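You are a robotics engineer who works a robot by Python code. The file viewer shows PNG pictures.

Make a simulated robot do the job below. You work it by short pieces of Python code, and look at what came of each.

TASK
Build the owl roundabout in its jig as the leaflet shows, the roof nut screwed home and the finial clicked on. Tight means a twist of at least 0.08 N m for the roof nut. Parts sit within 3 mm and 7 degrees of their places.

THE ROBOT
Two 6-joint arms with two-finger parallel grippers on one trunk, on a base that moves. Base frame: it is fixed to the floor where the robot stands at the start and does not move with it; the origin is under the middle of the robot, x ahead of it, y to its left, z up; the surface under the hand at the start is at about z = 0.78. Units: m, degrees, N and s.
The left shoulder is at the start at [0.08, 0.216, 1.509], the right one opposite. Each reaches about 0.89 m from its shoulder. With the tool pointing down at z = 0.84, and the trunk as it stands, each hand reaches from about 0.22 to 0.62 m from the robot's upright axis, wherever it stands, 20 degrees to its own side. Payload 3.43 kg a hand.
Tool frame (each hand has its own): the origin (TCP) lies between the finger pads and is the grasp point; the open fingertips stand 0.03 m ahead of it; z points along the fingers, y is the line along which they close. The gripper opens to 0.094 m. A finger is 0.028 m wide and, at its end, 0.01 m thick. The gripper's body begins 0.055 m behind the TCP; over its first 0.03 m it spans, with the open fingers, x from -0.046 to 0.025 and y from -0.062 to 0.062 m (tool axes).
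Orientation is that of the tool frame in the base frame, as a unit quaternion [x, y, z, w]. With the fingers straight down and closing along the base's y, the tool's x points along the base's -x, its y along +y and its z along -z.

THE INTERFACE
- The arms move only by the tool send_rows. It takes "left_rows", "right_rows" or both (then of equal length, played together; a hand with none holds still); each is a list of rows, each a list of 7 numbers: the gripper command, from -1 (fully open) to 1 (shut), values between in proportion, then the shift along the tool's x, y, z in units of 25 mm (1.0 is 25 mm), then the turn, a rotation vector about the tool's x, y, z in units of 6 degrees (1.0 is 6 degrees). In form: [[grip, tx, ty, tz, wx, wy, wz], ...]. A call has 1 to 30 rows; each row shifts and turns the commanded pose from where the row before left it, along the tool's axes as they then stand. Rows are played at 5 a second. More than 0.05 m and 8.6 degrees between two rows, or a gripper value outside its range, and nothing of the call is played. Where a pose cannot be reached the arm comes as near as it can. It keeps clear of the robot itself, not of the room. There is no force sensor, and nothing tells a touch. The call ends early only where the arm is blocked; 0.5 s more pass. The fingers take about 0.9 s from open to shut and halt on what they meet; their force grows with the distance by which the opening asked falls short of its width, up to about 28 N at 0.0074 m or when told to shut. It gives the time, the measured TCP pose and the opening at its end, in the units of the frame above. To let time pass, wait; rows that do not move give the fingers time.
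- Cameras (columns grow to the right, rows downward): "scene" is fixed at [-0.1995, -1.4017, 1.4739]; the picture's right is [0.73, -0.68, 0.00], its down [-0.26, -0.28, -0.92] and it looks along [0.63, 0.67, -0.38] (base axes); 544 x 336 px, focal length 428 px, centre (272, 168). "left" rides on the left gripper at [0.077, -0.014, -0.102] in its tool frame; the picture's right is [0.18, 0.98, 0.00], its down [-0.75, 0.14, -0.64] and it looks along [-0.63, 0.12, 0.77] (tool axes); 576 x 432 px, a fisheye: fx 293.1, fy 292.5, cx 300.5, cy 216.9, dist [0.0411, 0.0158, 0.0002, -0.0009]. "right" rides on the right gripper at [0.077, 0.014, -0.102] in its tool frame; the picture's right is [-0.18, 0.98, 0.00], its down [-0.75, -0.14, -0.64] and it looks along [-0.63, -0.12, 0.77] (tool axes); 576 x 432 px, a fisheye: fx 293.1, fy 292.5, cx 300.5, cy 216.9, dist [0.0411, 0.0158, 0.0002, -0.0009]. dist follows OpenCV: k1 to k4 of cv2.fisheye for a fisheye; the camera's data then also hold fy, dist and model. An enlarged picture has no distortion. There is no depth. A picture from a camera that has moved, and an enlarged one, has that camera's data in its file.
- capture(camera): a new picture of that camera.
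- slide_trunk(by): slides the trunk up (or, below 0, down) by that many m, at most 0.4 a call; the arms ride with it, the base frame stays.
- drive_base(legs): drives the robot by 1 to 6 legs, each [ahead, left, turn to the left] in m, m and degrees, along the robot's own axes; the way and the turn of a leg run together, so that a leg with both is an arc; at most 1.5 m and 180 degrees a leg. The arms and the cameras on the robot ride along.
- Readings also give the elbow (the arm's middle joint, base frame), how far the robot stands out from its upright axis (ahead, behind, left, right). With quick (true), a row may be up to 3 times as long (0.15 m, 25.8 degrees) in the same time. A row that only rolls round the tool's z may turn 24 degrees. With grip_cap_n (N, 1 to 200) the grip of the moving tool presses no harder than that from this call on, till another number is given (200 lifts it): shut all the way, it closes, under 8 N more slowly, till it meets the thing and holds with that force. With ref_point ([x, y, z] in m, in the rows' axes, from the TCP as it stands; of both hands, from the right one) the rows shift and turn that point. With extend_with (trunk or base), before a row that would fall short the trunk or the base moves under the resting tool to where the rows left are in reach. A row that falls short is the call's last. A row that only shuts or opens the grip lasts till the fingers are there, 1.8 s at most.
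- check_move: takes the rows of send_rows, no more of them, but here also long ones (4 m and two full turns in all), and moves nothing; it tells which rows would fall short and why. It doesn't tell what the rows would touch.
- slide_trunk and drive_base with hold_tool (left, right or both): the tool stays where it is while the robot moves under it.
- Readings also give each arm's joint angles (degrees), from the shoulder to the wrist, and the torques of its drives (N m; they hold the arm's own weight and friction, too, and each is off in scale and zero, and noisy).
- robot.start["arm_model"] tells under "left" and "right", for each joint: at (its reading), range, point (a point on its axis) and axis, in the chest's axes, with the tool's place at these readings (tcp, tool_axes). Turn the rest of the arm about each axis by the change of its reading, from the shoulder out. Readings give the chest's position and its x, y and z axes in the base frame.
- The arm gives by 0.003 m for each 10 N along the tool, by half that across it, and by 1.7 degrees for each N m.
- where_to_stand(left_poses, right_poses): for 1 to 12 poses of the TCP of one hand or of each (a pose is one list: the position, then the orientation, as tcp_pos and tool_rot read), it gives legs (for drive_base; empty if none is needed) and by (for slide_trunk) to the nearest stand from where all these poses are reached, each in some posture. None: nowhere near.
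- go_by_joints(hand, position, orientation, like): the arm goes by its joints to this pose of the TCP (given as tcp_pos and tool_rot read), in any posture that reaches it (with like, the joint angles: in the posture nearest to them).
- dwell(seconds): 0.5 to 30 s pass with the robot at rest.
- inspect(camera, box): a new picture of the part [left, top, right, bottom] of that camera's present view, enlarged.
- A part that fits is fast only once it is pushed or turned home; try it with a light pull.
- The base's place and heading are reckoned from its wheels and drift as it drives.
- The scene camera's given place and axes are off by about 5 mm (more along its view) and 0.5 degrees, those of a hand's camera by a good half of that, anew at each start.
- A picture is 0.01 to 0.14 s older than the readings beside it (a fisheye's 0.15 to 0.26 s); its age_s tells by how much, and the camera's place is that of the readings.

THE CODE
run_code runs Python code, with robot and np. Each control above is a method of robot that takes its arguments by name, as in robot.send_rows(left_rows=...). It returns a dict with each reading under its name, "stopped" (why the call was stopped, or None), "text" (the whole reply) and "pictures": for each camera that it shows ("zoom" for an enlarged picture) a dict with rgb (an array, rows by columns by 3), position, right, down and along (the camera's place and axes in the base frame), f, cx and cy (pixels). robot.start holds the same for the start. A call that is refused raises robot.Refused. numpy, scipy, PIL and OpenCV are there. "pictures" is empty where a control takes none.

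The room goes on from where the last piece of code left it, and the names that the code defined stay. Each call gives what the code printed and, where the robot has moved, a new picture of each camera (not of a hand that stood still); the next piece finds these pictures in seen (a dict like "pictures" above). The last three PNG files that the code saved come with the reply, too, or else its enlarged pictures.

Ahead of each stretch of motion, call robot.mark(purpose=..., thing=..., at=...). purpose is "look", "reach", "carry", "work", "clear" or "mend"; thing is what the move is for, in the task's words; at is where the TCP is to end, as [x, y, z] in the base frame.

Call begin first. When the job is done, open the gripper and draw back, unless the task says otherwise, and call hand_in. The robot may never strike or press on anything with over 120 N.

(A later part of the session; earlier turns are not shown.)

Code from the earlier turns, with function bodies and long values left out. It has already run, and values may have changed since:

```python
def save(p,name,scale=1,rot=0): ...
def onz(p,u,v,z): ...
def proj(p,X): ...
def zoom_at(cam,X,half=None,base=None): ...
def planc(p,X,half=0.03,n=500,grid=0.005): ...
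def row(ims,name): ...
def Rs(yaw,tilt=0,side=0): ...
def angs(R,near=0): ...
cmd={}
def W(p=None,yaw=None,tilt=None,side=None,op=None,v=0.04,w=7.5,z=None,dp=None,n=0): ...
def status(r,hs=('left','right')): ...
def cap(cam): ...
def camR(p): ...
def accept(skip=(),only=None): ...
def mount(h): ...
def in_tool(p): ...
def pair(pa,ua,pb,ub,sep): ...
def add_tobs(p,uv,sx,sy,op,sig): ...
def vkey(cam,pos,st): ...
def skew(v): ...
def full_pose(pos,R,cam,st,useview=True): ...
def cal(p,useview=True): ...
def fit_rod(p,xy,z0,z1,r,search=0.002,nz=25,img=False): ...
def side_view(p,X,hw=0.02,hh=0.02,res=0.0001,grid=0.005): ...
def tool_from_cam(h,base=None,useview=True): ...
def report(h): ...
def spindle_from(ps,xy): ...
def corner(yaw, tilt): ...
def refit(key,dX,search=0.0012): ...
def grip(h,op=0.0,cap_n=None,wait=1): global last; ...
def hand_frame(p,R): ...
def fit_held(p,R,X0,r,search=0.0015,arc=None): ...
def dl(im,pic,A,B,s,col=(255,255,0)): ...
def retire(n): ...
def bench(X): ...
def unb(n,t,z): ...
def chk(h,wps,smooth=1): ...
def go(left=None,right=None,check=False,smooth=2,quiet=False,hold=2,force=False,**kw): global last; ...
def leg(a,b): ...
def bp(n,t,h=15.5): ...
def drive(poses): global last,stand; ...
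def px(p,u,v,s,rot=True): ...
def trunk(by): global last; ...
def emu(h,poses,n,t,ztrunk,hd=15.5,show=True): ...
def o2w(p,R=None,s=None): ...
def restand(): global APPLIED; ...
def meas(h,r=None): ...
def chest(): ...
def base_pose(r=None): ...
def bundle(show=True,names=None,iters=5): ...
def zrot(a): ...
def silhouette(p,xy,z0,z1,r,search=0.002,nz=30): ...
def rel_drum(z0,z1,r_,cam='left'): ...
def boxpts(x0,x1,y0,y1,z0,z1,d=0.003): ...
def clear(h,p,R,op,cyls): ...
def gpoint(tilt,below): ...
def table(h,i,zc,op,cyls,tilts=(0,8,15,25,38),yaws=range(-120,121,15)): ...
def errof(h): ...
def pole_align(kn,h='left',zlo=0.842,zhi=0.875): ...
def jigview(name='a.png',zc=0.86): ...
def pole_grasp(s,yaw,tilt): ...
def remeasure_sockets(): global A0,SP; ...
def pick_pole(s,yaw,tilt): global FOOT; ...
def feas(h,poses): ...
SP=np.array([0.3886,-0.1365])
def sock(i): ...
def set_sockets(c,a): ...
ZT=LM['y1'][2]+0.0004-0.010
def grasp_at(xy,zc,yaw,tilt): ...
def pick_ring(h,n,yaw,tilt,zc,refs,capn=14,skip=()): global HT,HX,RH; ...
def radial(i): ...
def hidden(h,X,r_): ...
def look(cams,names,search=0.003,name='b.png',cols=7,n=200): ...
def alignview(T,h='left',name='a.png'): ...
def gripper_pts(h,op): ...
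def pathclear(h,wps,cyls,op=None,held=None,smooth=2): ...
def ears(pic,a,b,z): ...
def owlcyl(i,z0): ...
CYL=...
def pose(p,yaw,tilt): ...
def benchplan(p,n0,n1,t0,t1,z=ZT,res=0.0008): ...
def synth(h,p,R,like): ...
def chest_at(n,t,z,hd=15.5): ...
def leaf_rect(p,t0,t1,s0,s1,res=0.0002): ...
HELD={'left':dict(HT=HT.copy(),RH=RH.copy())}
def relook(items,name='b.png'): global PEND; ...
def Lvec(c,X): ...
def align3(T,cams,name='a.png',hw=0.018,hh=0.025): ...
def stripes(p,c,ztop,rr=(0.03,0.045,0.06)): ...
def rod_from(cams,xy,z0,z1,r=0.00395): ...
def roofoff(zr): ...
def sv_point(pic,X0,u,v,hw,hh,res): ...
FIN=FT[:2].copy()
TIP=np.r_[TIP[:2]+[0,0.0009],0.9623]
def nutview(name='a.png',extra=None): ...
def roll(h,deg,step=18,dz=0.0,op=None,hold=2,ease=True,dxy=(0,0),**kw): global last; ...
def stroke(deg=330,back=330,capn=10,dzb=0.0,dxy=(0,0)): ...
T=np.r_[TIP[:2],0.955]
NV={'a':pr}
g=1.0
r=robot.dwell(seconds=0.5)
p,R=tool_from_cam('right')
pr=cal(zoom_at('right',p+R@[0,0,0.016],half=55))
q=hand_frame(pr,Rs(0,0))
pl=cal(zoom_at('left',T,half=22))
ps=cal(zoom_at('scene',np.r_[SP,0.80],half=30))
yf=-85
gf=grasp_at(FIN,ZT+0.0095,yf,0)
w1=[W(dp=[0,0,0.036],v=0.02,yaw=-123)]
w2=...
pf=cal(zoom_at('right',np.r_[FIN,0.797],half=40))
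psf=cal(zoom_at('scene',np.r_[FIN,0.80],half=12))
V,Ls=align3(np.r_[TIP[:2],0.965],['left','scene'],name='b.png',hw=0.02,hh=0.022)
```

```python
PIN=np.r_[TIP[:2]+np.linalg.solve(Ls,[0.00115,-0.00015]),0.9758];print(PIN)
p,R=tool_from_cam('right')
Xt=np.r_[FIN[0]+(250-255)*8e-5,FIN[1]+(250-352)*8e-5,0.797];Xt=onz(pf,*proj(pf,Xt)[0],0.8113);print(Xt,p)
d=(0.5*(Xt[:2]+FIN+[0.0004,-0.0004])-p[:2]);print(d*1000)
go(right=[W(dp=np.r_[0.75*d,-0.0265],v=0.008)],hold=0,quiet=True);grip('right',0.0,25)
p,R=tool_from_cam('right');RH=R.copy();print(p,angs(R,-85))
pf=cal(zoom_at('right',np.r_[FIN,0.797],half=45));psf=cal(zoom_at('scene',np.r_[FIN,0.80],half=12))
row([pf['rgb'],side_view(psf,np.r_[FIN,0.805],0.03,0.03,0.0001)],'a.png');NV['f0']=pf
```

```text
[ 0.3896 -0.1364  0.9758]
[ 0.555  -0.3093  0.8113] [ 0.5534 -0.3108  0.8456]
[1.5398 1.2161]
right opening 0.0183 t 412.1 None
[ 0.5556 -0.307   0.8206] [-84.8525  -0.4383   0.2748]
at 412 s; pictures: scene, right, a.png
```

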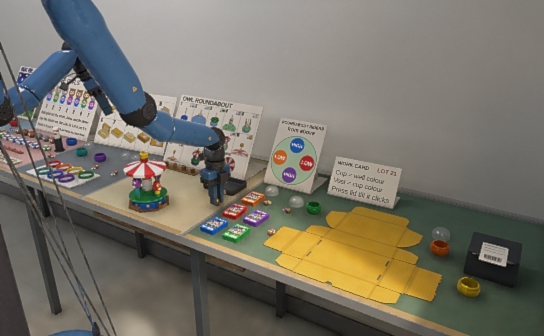

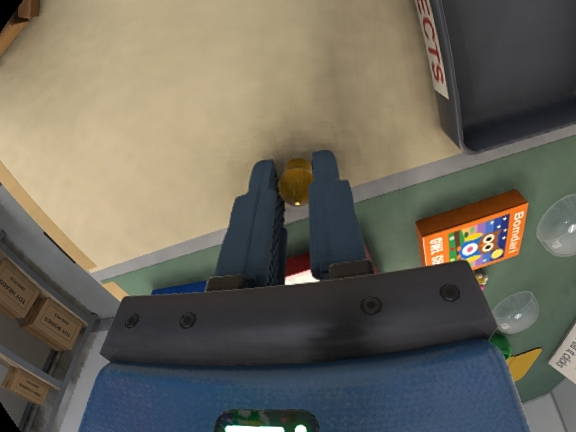

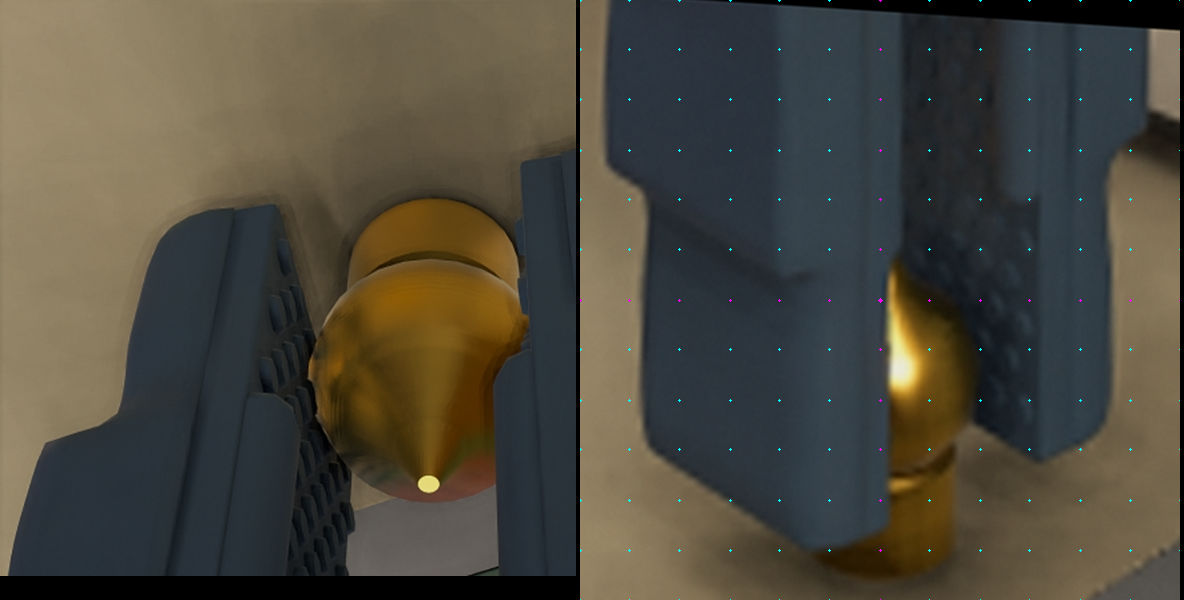

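```python
Xt=onz(pf,428.5,484,0.8113);HT=R.T@(Xt-p);FH=0.8113-ZT;print(HT,errof('right'))
HELD['right']=dict(HT=HT.copy(),RH=RH.copy())
tgt=PIN+[0,0,0.005+FH]-Rs(yf,0)@HT+[0.0015,0.0005,0.0062];print(tgt)
wps=[W(dp=[0,0,0.03],v=0.02),W([0.53,-0.28,0.96]),W([0.46,-0.21,1.03],v=0.035),W(tgt+[0.006,-0.006,0.005],v=0.03),W(tgt,v=0.006)]
print(pathclear('right',wps,{k:v for k,v in CYL.items() if k not in('fin',)},op=0.02,held=(HT,0.01,FH)))
robot.mark(purpose='carry',thing='finial onto the roof nut',at=[float(x) for x in tgt-[0,0,0.02]])
go(right=wps)
V,Ls=align3(PIN+[0,0,0.005],['right','left','scene'],hw=0.018,hh=0.025);report('right')
p,R=tool_from_cam('right');pf=cal(zoom_at('right',p+R@HT+[0,0,-0.014],half=45));save(pf,'b.png')
```

```text
[-0.0021 -0.0003  0.0093] [-0.0011  0.002  -0.0063]
[ 0.3912 -0.1338  1.0278]
(14, (np.float64(0.010999999999999899), 'held-pin', array([  0.391,  -0.134,   1.028, -85.   ,   0.   ,   0.   ,   0.   ])))
right pos [ 0.3904 -0.134   1.0229] ang [-84.87  -0.65  -0.13] err mm [-0.8 -0.3 -4.9] open 0.0183 q [-27.1, 4.9, 0.0, 106.0, 0.5, -110.7, 129.1] tau [0.66, 13.05, 0.13, 5.35, -0.18, -0.09, -0.02]
t 415.4 stopped None chest [-0.007, -0.2163, 1.5074] base [-0.0076, -0.2182, 16.5]
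panel width 364 L [[0.99, -0.12], [0.9, 0.43], [-0.91, 0.42]]
right cam-derived tcp [ 0.3899 -0.1329  1.0214] [-85.02  -0.57  -0.07] minus cmd [-1.3  0.8 -6.4] | with view [-1.3  0.8 -6.4] [-85.02  -0.57  -0.07]
at 415 s; pictures: scene, right, a.png, b.png
```

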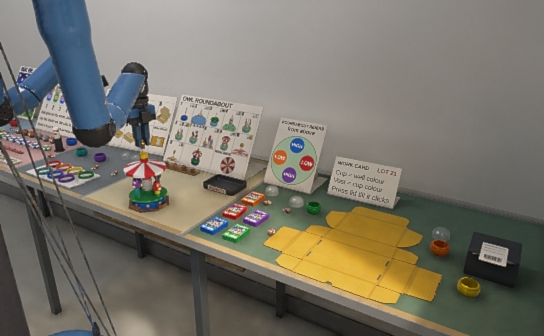

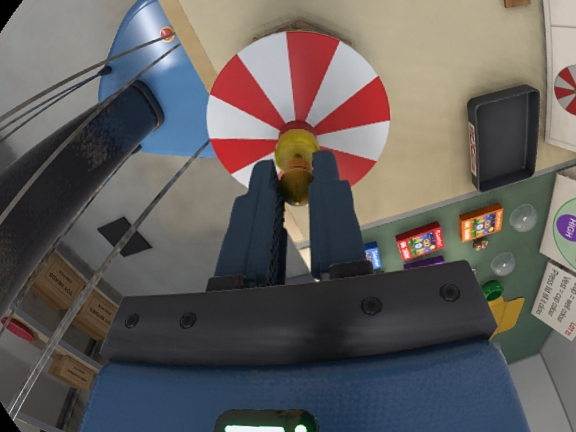

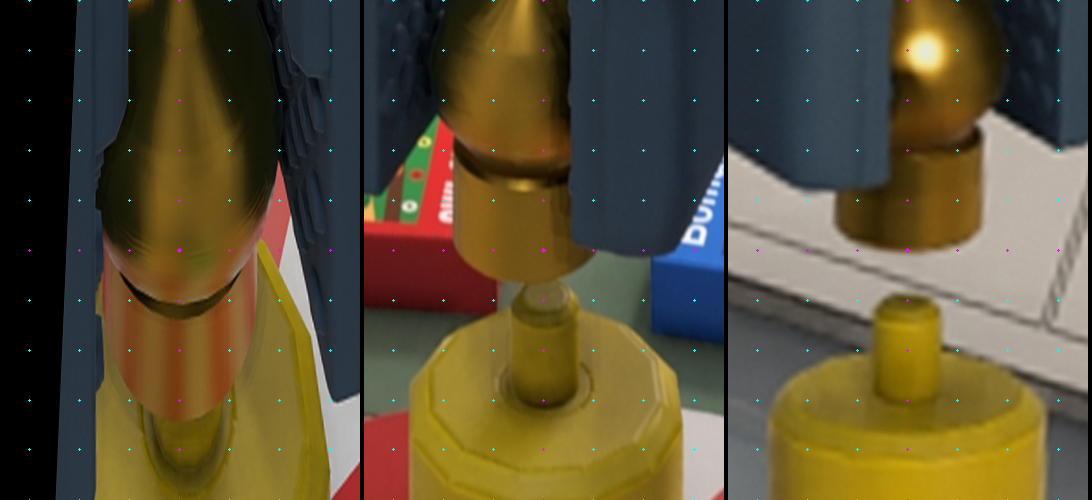

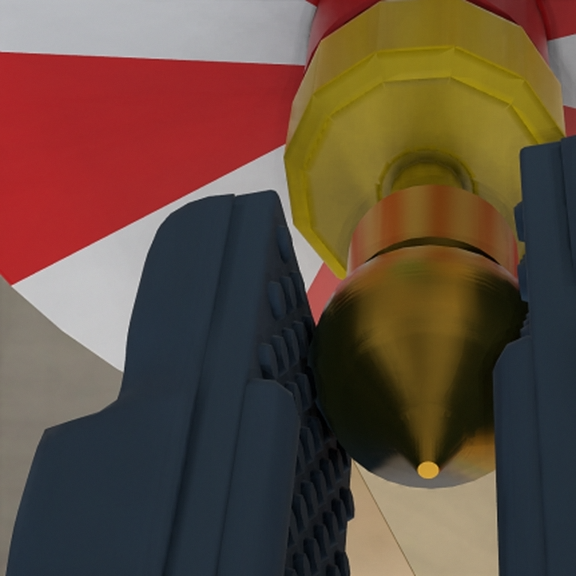

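```python
d=np.linalg.lstsq(Ls,[0.0007,0.00185,-0.00015],rcond=None)[0];print(d)
go(right=[W(dp=np.r_[-0.7*d,-0.006],n=2)])
V,Ls=align3(PIN+[0,0,0.005],['right','left','scene'],hw=0.018,hh=0.025);report('right')
```

```text
[0.001 0.002]
right pos [ 0.3882 -0.1384  1.0157] ang [-84.87  -0.57  -0.06] err mm [-2.2 -3.2 -6.1] open 0.0183 q [-26.9, 4.3, 0.0, 105.7, 0.5, -109.8, 128.9] tau [-0.49, 12.84, 0.34, 5.47, -0.11, -0.09, 0.02]
t 416.5 stopped None chest [-0.007, -0.2163, 1.5074] base [-0.0076, -0.2182, 16.5]
panel width 364 L [[0.99, -0.12], [0.9, 0.43], [-0.91, 0.42]]
right cam-derived tcp [ 0.3895 -0.1355  1.0165] [-85.01  -0.55  -0.13] minus cmd [-1.  -0.3 -5.3] | with view [-1.  -0.3 -5.3] [-85.01  -0.55  -0.13]
at 417 s; pictures: scene, right, a.png
```

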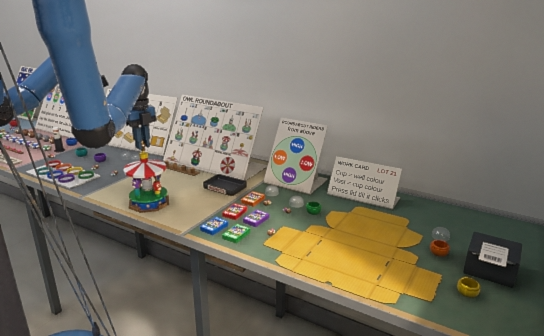

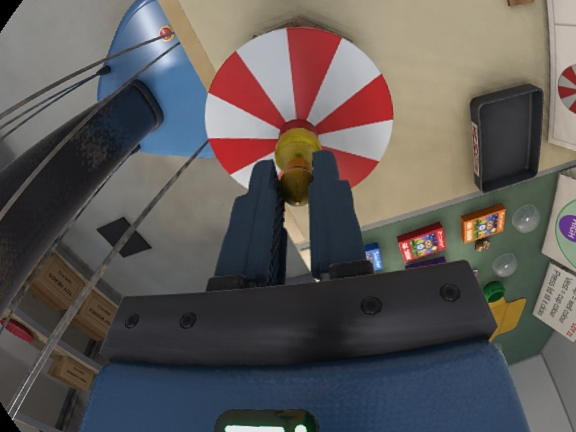

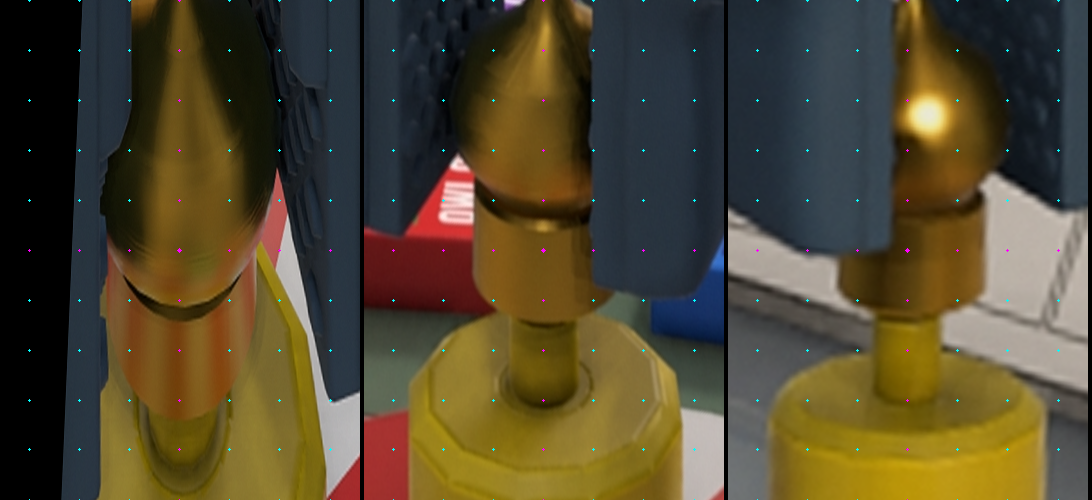

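```python
robot.mark(purpose='work',thing='click the finial on',at=[float(x) for x in np.r_[PIN[:2],1.006]])
go(right=[W(dp=[0,0.0003,-0.005],v=0.003),W(dp=[0,0,-0.008],v=0.003)])
V,Ls=align3(PIN+[0,0,0.005],['right','left','scene'],hw=0.018,hh=0.025);report('right')
```

```text
right pos [ 0.3883 -0.1367  1.0069] ang [-84.87  -0.49  -0.14] err mm [-2.2 -1.8 -1.9] open 0.0183 q [-27.0, 4.2, 0.0, 103.9, 0.5, -108.0, 128.9] tau [0.2, 11.2, 0.35, 4.09, -0.18, 0.12, 0.01]
t 418.2 stopped None chest [-0.0094, -0.2173, 1.5077] base [-0.0076, -0.2182, 16.5]
panel width 364 L [[0.99, -0.12], [0.9, 0.44], [-0.91, 0.42]]
right cam-derived tcp [ 0.3891 -0.1354  1.0074] [-84.94  -0.48  -0.12] minus cmd [-1.4 -0.5 -1.4] | with view [-1.4 -0.5 -1.4] [-84.94  -0.48  -0.12]
at 418 s; pictures: scene, right, a.png
```

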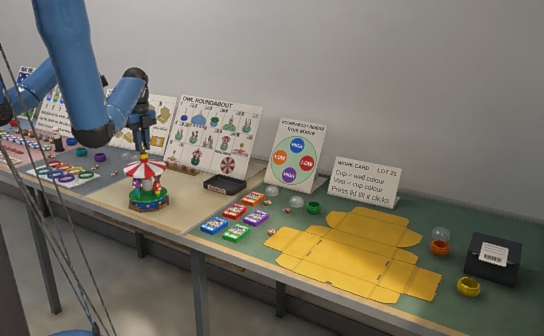

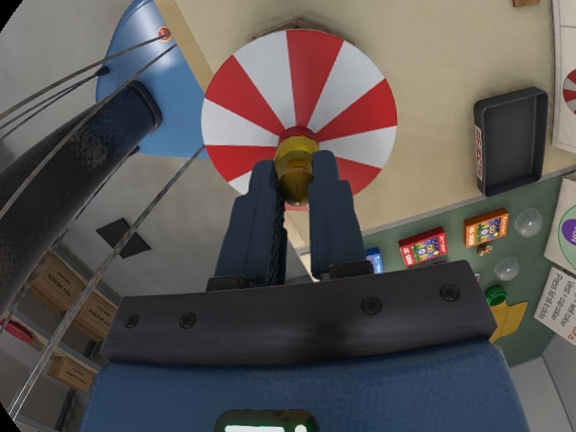

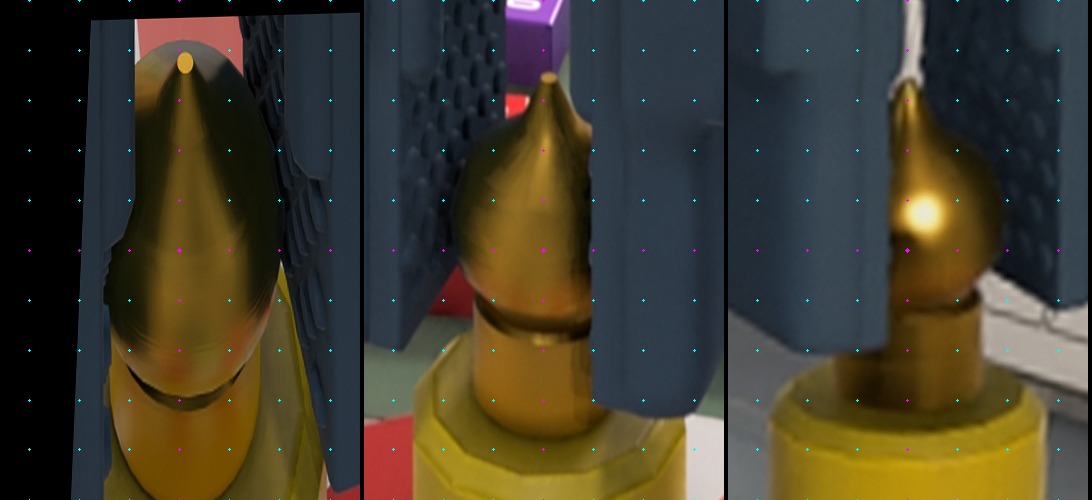

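```python
def finview(name='a.png'):
    T=np.r_[PIN[:2],0.975]
    ps=cal(zoom_at('scene',T,half=9));pl=cal(zoom_at('left',T,half=24))
    row([side_view(ps,T,0.016,0.022,0.00006),side_view(pl,T,0.016,0.022,0.00006)],name);return ps,pl
fv0=finview('b.png')
go(right=[W(dp=[0,0,-0.007],v=0.0025)])
report('right');fv1=finview('a.png')
```

```text
right pos [ 0.3883 -0.1366  1.0067] ang [-85.03  -0.56   0.1 ] err mm [-2.2 -1.7  4.9] open 0.0183 q [-26.9, 4.2, 0.0, 103.7, 0.5, -107.6, 128.8] tau [0.33, 3.96, 0.69, 0.88, -0.27, 0.38, 0.04]
t 419.5 stopped None chest [-0.0101, -0.2162, 1.5068] base [-0.0076, -0.2182, 16.5]
right cam-derived tcp [ 0.3891 -0.1351  1.0054] [-84.92  -0.64   0.07] minus cmd [-1.4 -0.2  3.7] | with view [-1.4 -0.2  3.7] [-84.92  -0.64   0.07]
at 420 s; pictures: scene, b.png, a.png
```

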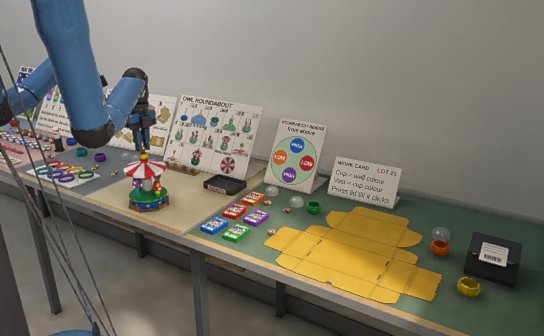

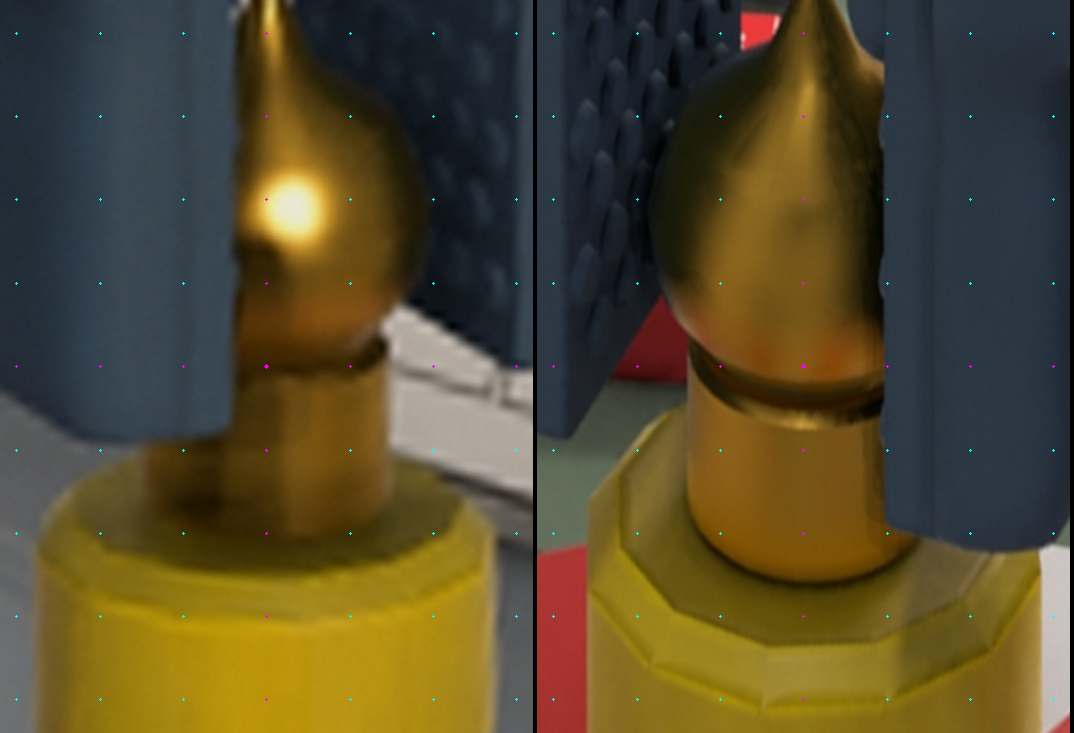

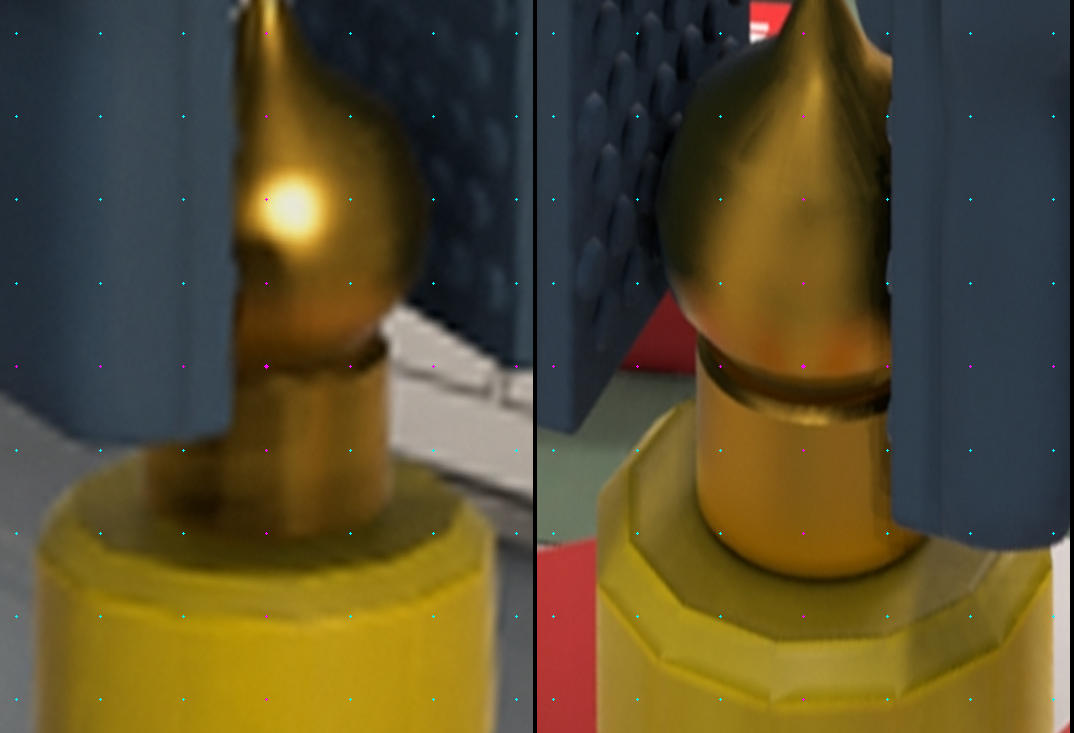

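```python
robot.mark(purpose='work',thing='light pull on the finial',at=[float(x) for x in np.r_[PIN[:2],1.008]])
go(right=[W(dp=[0,0,0.0135],v=0.003)])
report('right');fv2=finview('a.png')
ps=cal(zoom_at('scene',np.r_[SP,0.80],half=30));save(side_view(ps,np.r_[SP,0.80],0.085,0.05,0.00016),'b.png')
```

```text
right pos [ 0.3891 -0.1361  1.0086] ang [-84.87  -0.49  -0.14] err mm [-1.4 -1.2 -6.7] open 0.0183 q [-27.0, 4.1, 0.0, 104.5, 0.5, -108.3, 129.0] tau [-0.31, 16.21, 0.41, 6.85, -0.28, -0.08, 0.02]
t 421.2 stopped None chest [-0.0082, -0.2157, 1.5073] base [-0.0076, -0.2182, 16.6]
right cam-derived tcp [ 0.389  -0.1347  1.0079] [-84.88  -0.63  -0.12] minus cmd [-1.5  0.2 -7.4] | with view [-1.5  0.2 -7.4] [-84.88  -0.63  -0.12]
at 421 s; pictures: scene, a.png, b.png
```

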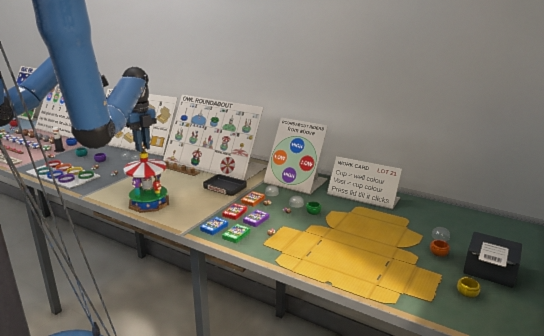

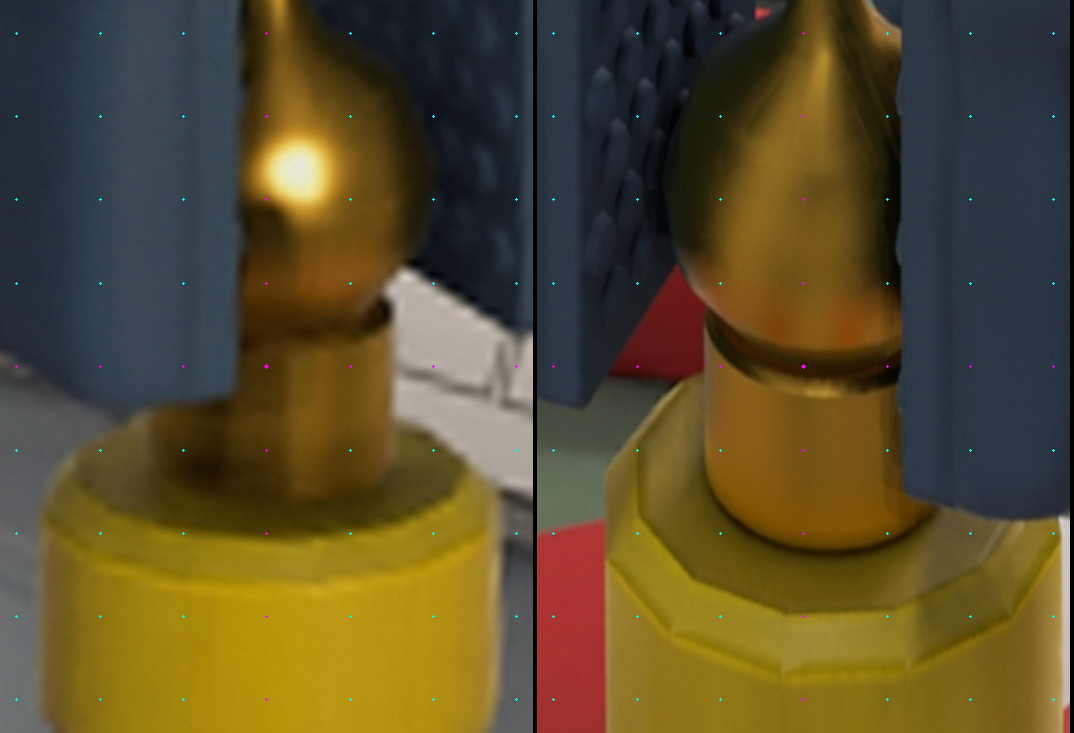

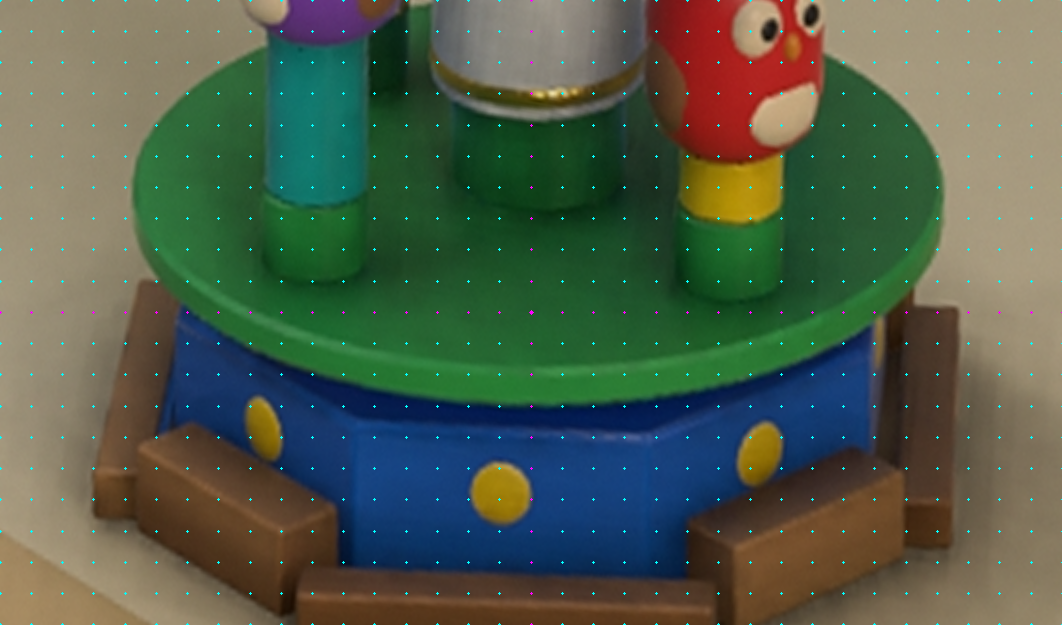

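```python
robot.mark(purpose='work',thing='set the roundabout back down in its jig',at=[float(x) for x in np.r_[PIN[:2],1.0065]])
go(right=[W(dp=[0,0,-0.0055],v=0.002)])
fv3=finview('a.png')
ps=cal(zoom_at('scene',np.r_[SP,0.80],half=30));save(side_view(ps,np.r_[SP,0.80],0.085,0.05,0.00016),'b.png')
```

```text
right pos [ 0.3891 -0.1357  1.0069] ang [-84.87  -0.49  -0.14] err mm [-1.4 -0.8 -2.9] open 0.0183 q [-27.0, 4.1, 0.0, 104.0, 0.4, -107.9, 129.0] tau [0.13, 11.86, -0.31, 4.57, -0.05, 0.31, -0.01]
t 422.5 stopped None chest [-0.01, -0.2164, 1.5064] base [-0.0076, -0.2183, 16.5]
at 423 s; pictures: scene, a.png, b.png
```

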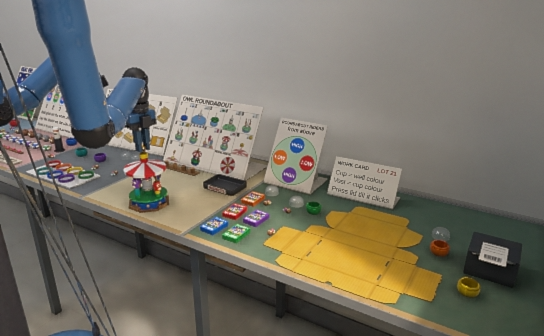

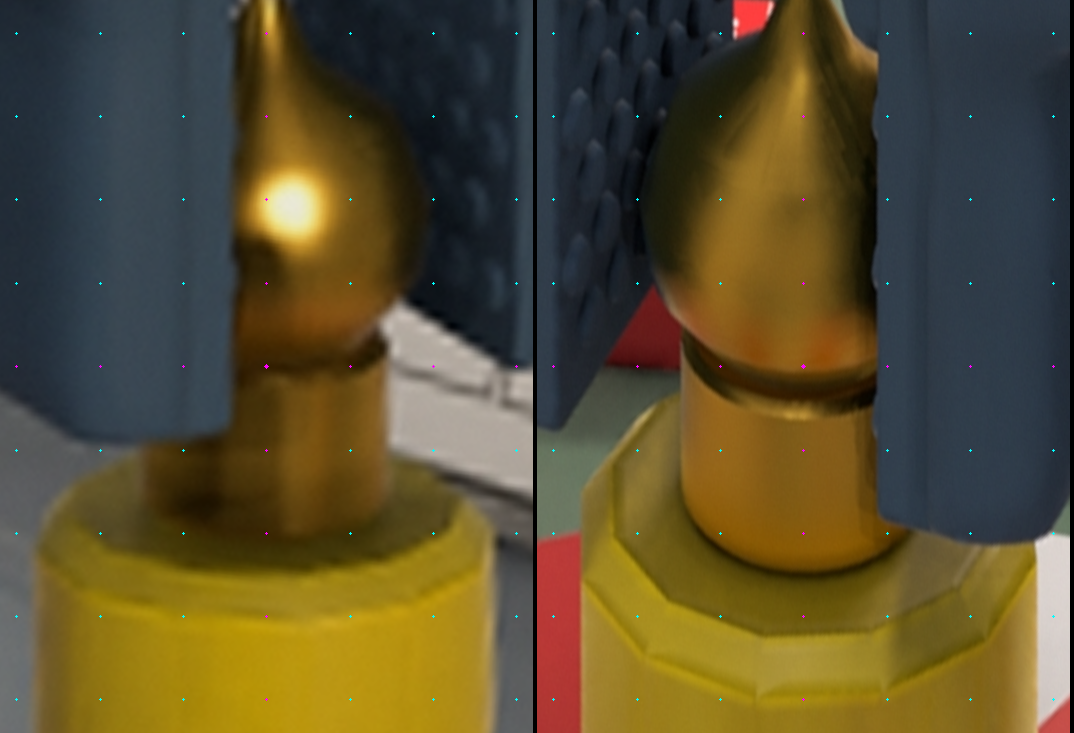

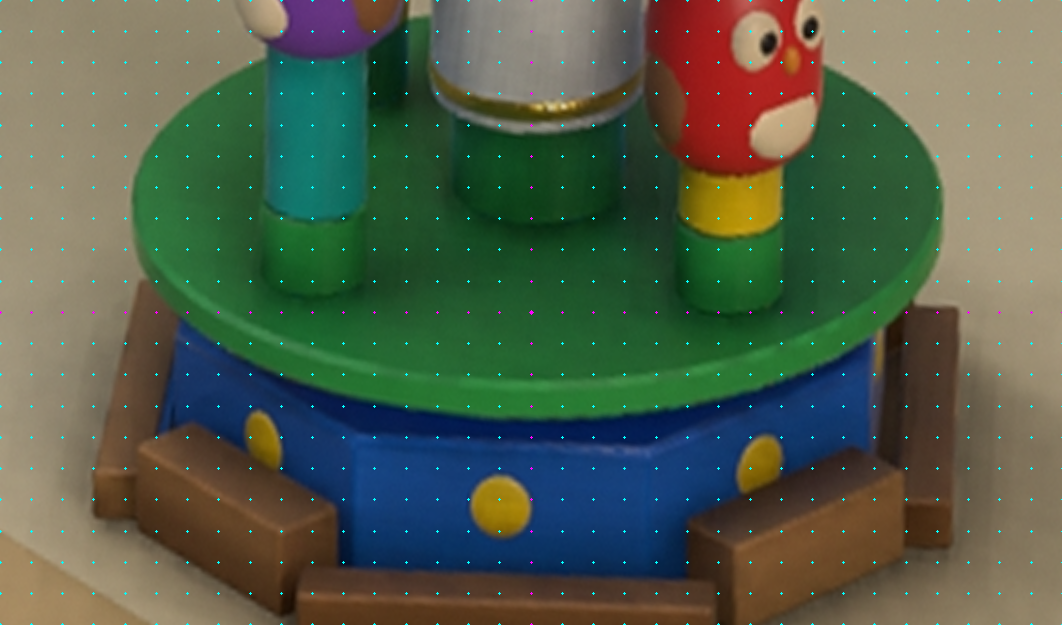

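```python
CYL.pop('fin',None);CYL['finup']=(PIN[0],PIN[1],0.010,0.966,0.999)
w=[W(dp=[0.003,-0.02,0.025],v=0.02),W([0.43,-0.24,1.04],yaw=-50,tilt=5),W(unb(0.43,-0.45,1.05),yaw=40,tilt=20,op=0.07)]
print(pathclear('right',w,{k:CYL[k] for k in ('finup','roof','nutup')},op=0.044));chk('right',w)
robot.mark(purpose='clear',thing='finial',at=[float(x) for x in unb(0.43,-0.45,1.05)])
grip('right',0.044,wait=0)
go(right=w)
C=np.r_[PIN[:2],0.885]
psc=cal(zoom_at('scene',C,half=66));save(side_view(psc,C,0.09,0.135,0.00025,grid=0),'a.png')
prr=cal(zoom_at('right',C,half=110));save(side_view(prr,C,0.09,0.16,0.0003,grid=0),'b.png')
pl=cal(zoom_at('left',C,half=100));save(side_view(pl,C,0.09,0.17,0.0003,grid=0),'c.png')
print(stripes(psc,PIN,0.950),stripes(pl,PIN,0.950))
```

```text
(20, (np.float64(0.010130801870136817), 'finup', array([  0.393,  -0.147,   1.024, -84.732,   0.038,   0.   ,   0.   ])))
19 every row is in reach
right opening 0.044 t 423.5 None
right pos [ 0.5336 -0.3202  1.044 ] ang [40.2  20.38  0.46] err mm [-1.1 -1.4 -6. ] open 0.07 q [11.9, 3.0, 0.0, 110.0, 11.9, -96.2, -32.2] tau [-0.97, 12.96, -0.11, 5.65, 0.03, 0.05, 0.03]
t 427.9 stopped None chest [-0.0087, -0.217, 1.5066] base [-0.0076, -0.2182, 16.5]
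[(13.9, 0.54, np.float64(1.0)), (13.9, 0.6, np.float64(1.0)), (14.1, 0.61, np.float64(1.0))] [(16.4, 0.54, np.float64(1.0)), (16.7, 0.59, np.float64(1.0)), (16.6, 0.61, np.float64(1.0))]
at 428 s; pictures: scene, right, a.png, b.png, c.png
```

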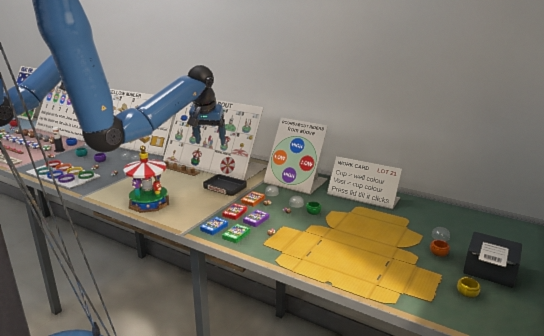

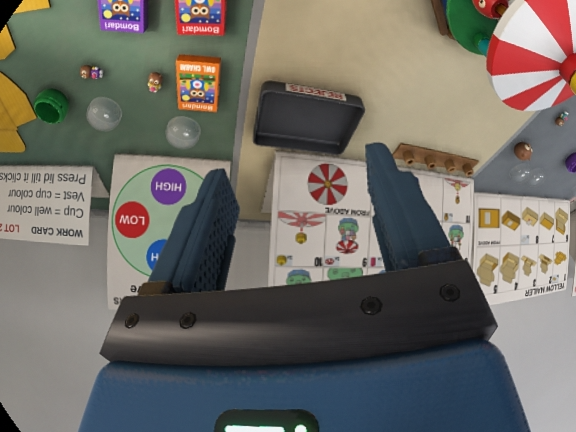

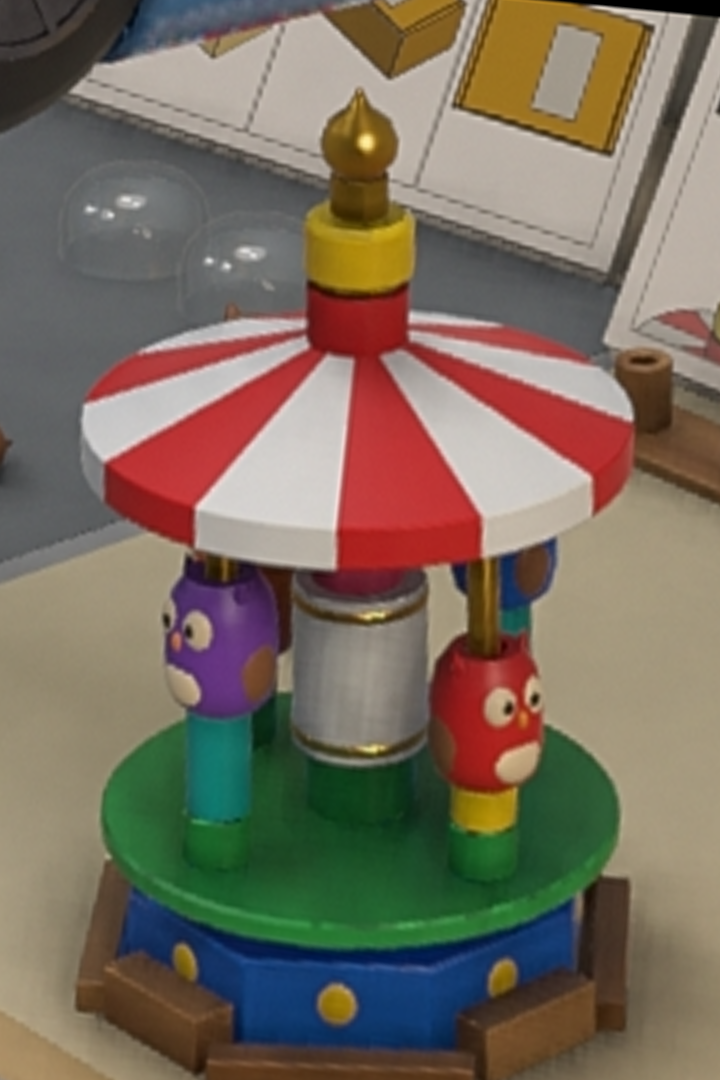

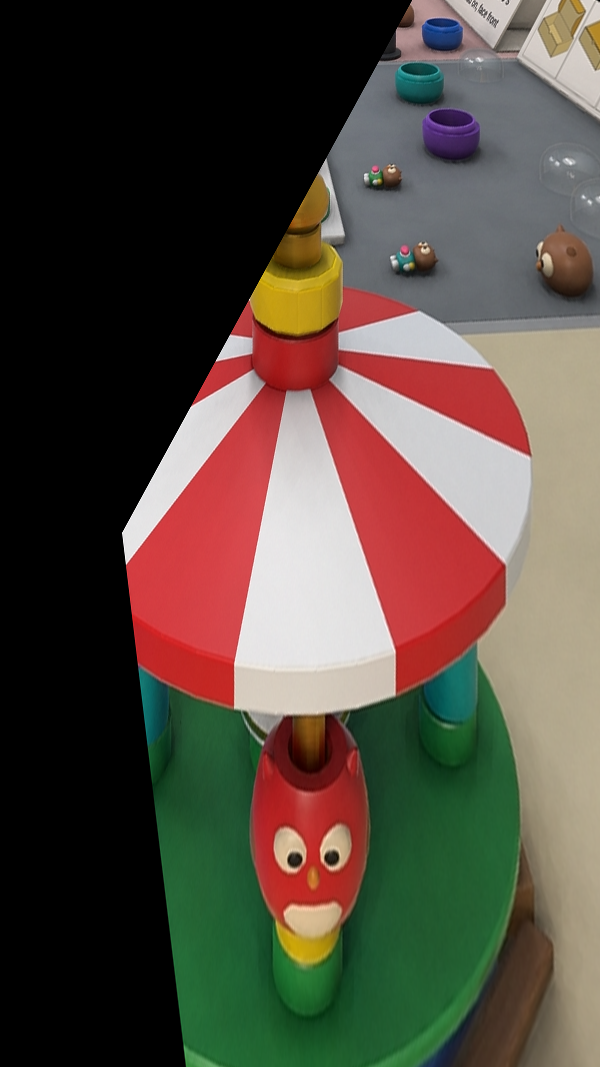

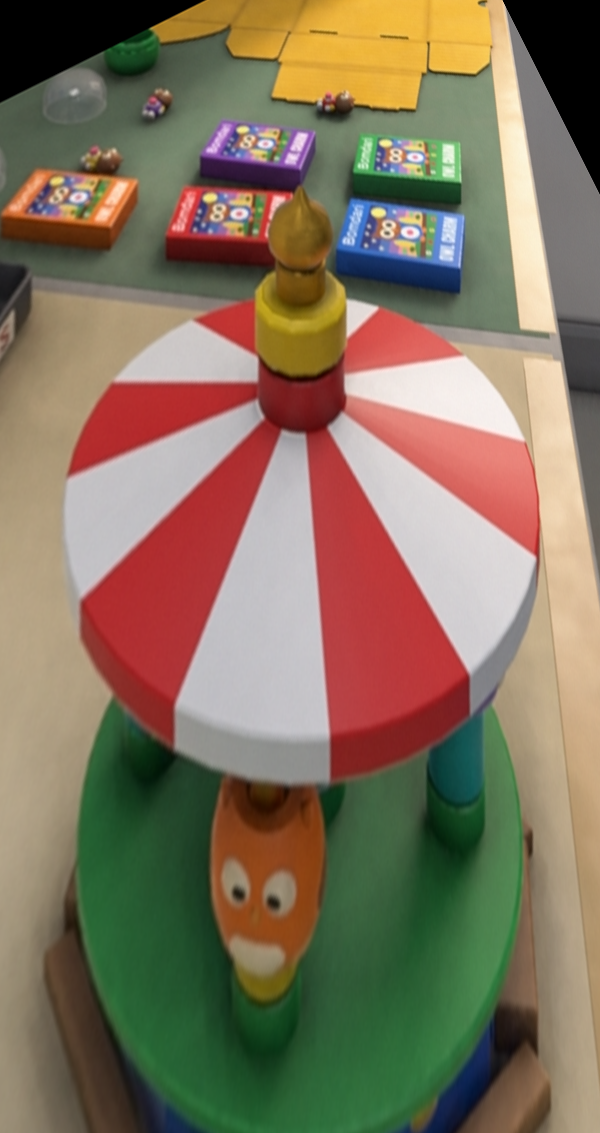

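```python
ims=[]
for c,i,z in (('scene',2,0.872),('scene',3,0.857),('scene',0,0.872),('right',3,0.857),('left',1,0.857)):
    X=np.r_[sock(i)+[0.0008,-0.0004],z];p=cal(zoom_at(c,X,half=9 if c=='scene' else 28))
    ims.append(side_view(p,X,0.016,0.026,0.00013,0.005))
    v=p['position'][:2]-X[:2];print(c,i,'camera heading',round(np.degrees(np.arctan2(v[1],v[0]))%360,1),'target',(A0+90*i)%360)
row(ims,'a.png')
s0=robot.start['pictures']['scene']['rgb'];s1=cap('scene')['rgb']
save(np.vstack([s0,s1]),'b.png',1.8)
```

```text
scene 2 camera heading 246.5 target 195.4893026419043
scene 3 camera heading 243.8 target 285.48930264190426
scene 0 camera heading 243.6 target 15.489302641904281
right 3 camera heading 280.6 target 285.48930264190426
left 1 camera heading 117.9 target 105.48930264190429
at 428 s; pictures: a.png, b.png
```

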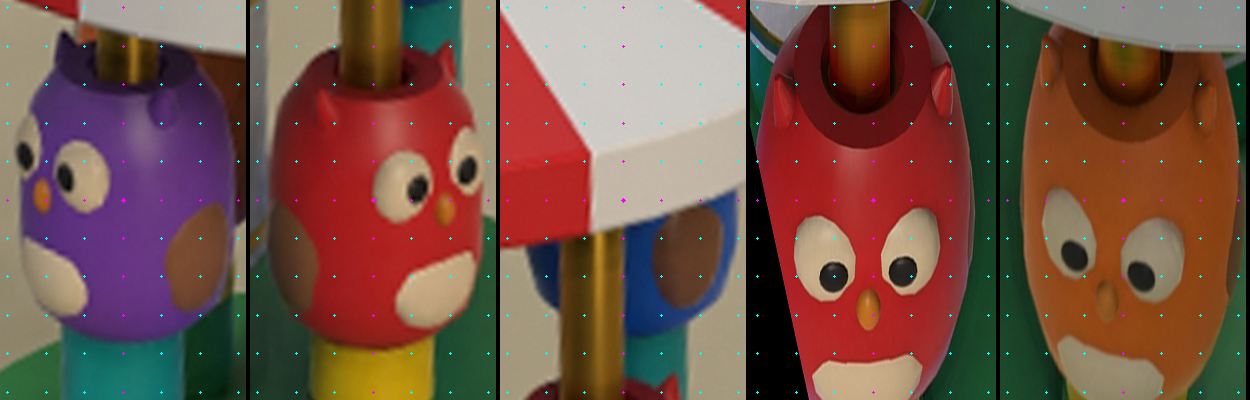

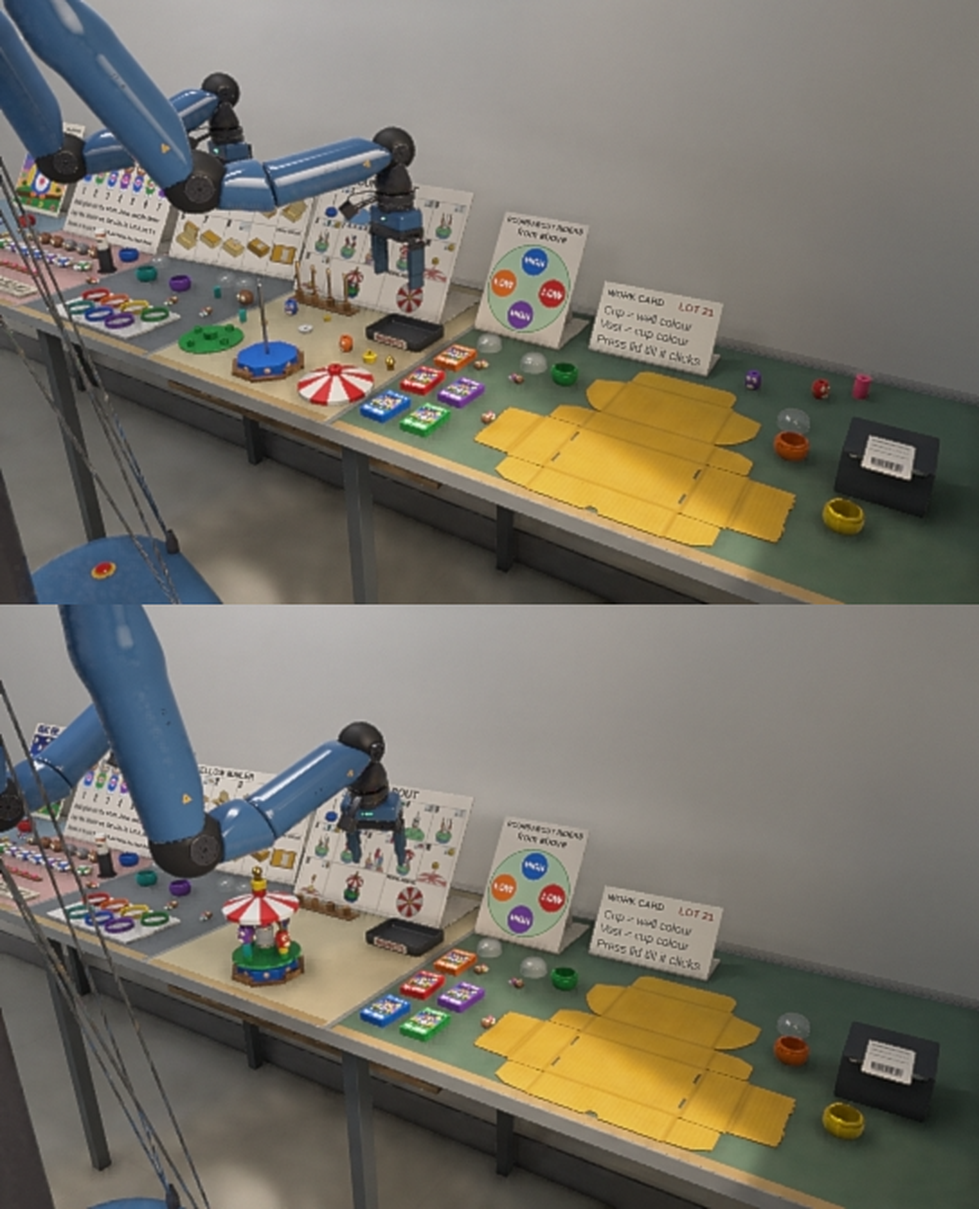

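Request:
hand_in()

```text
Handed in.
```

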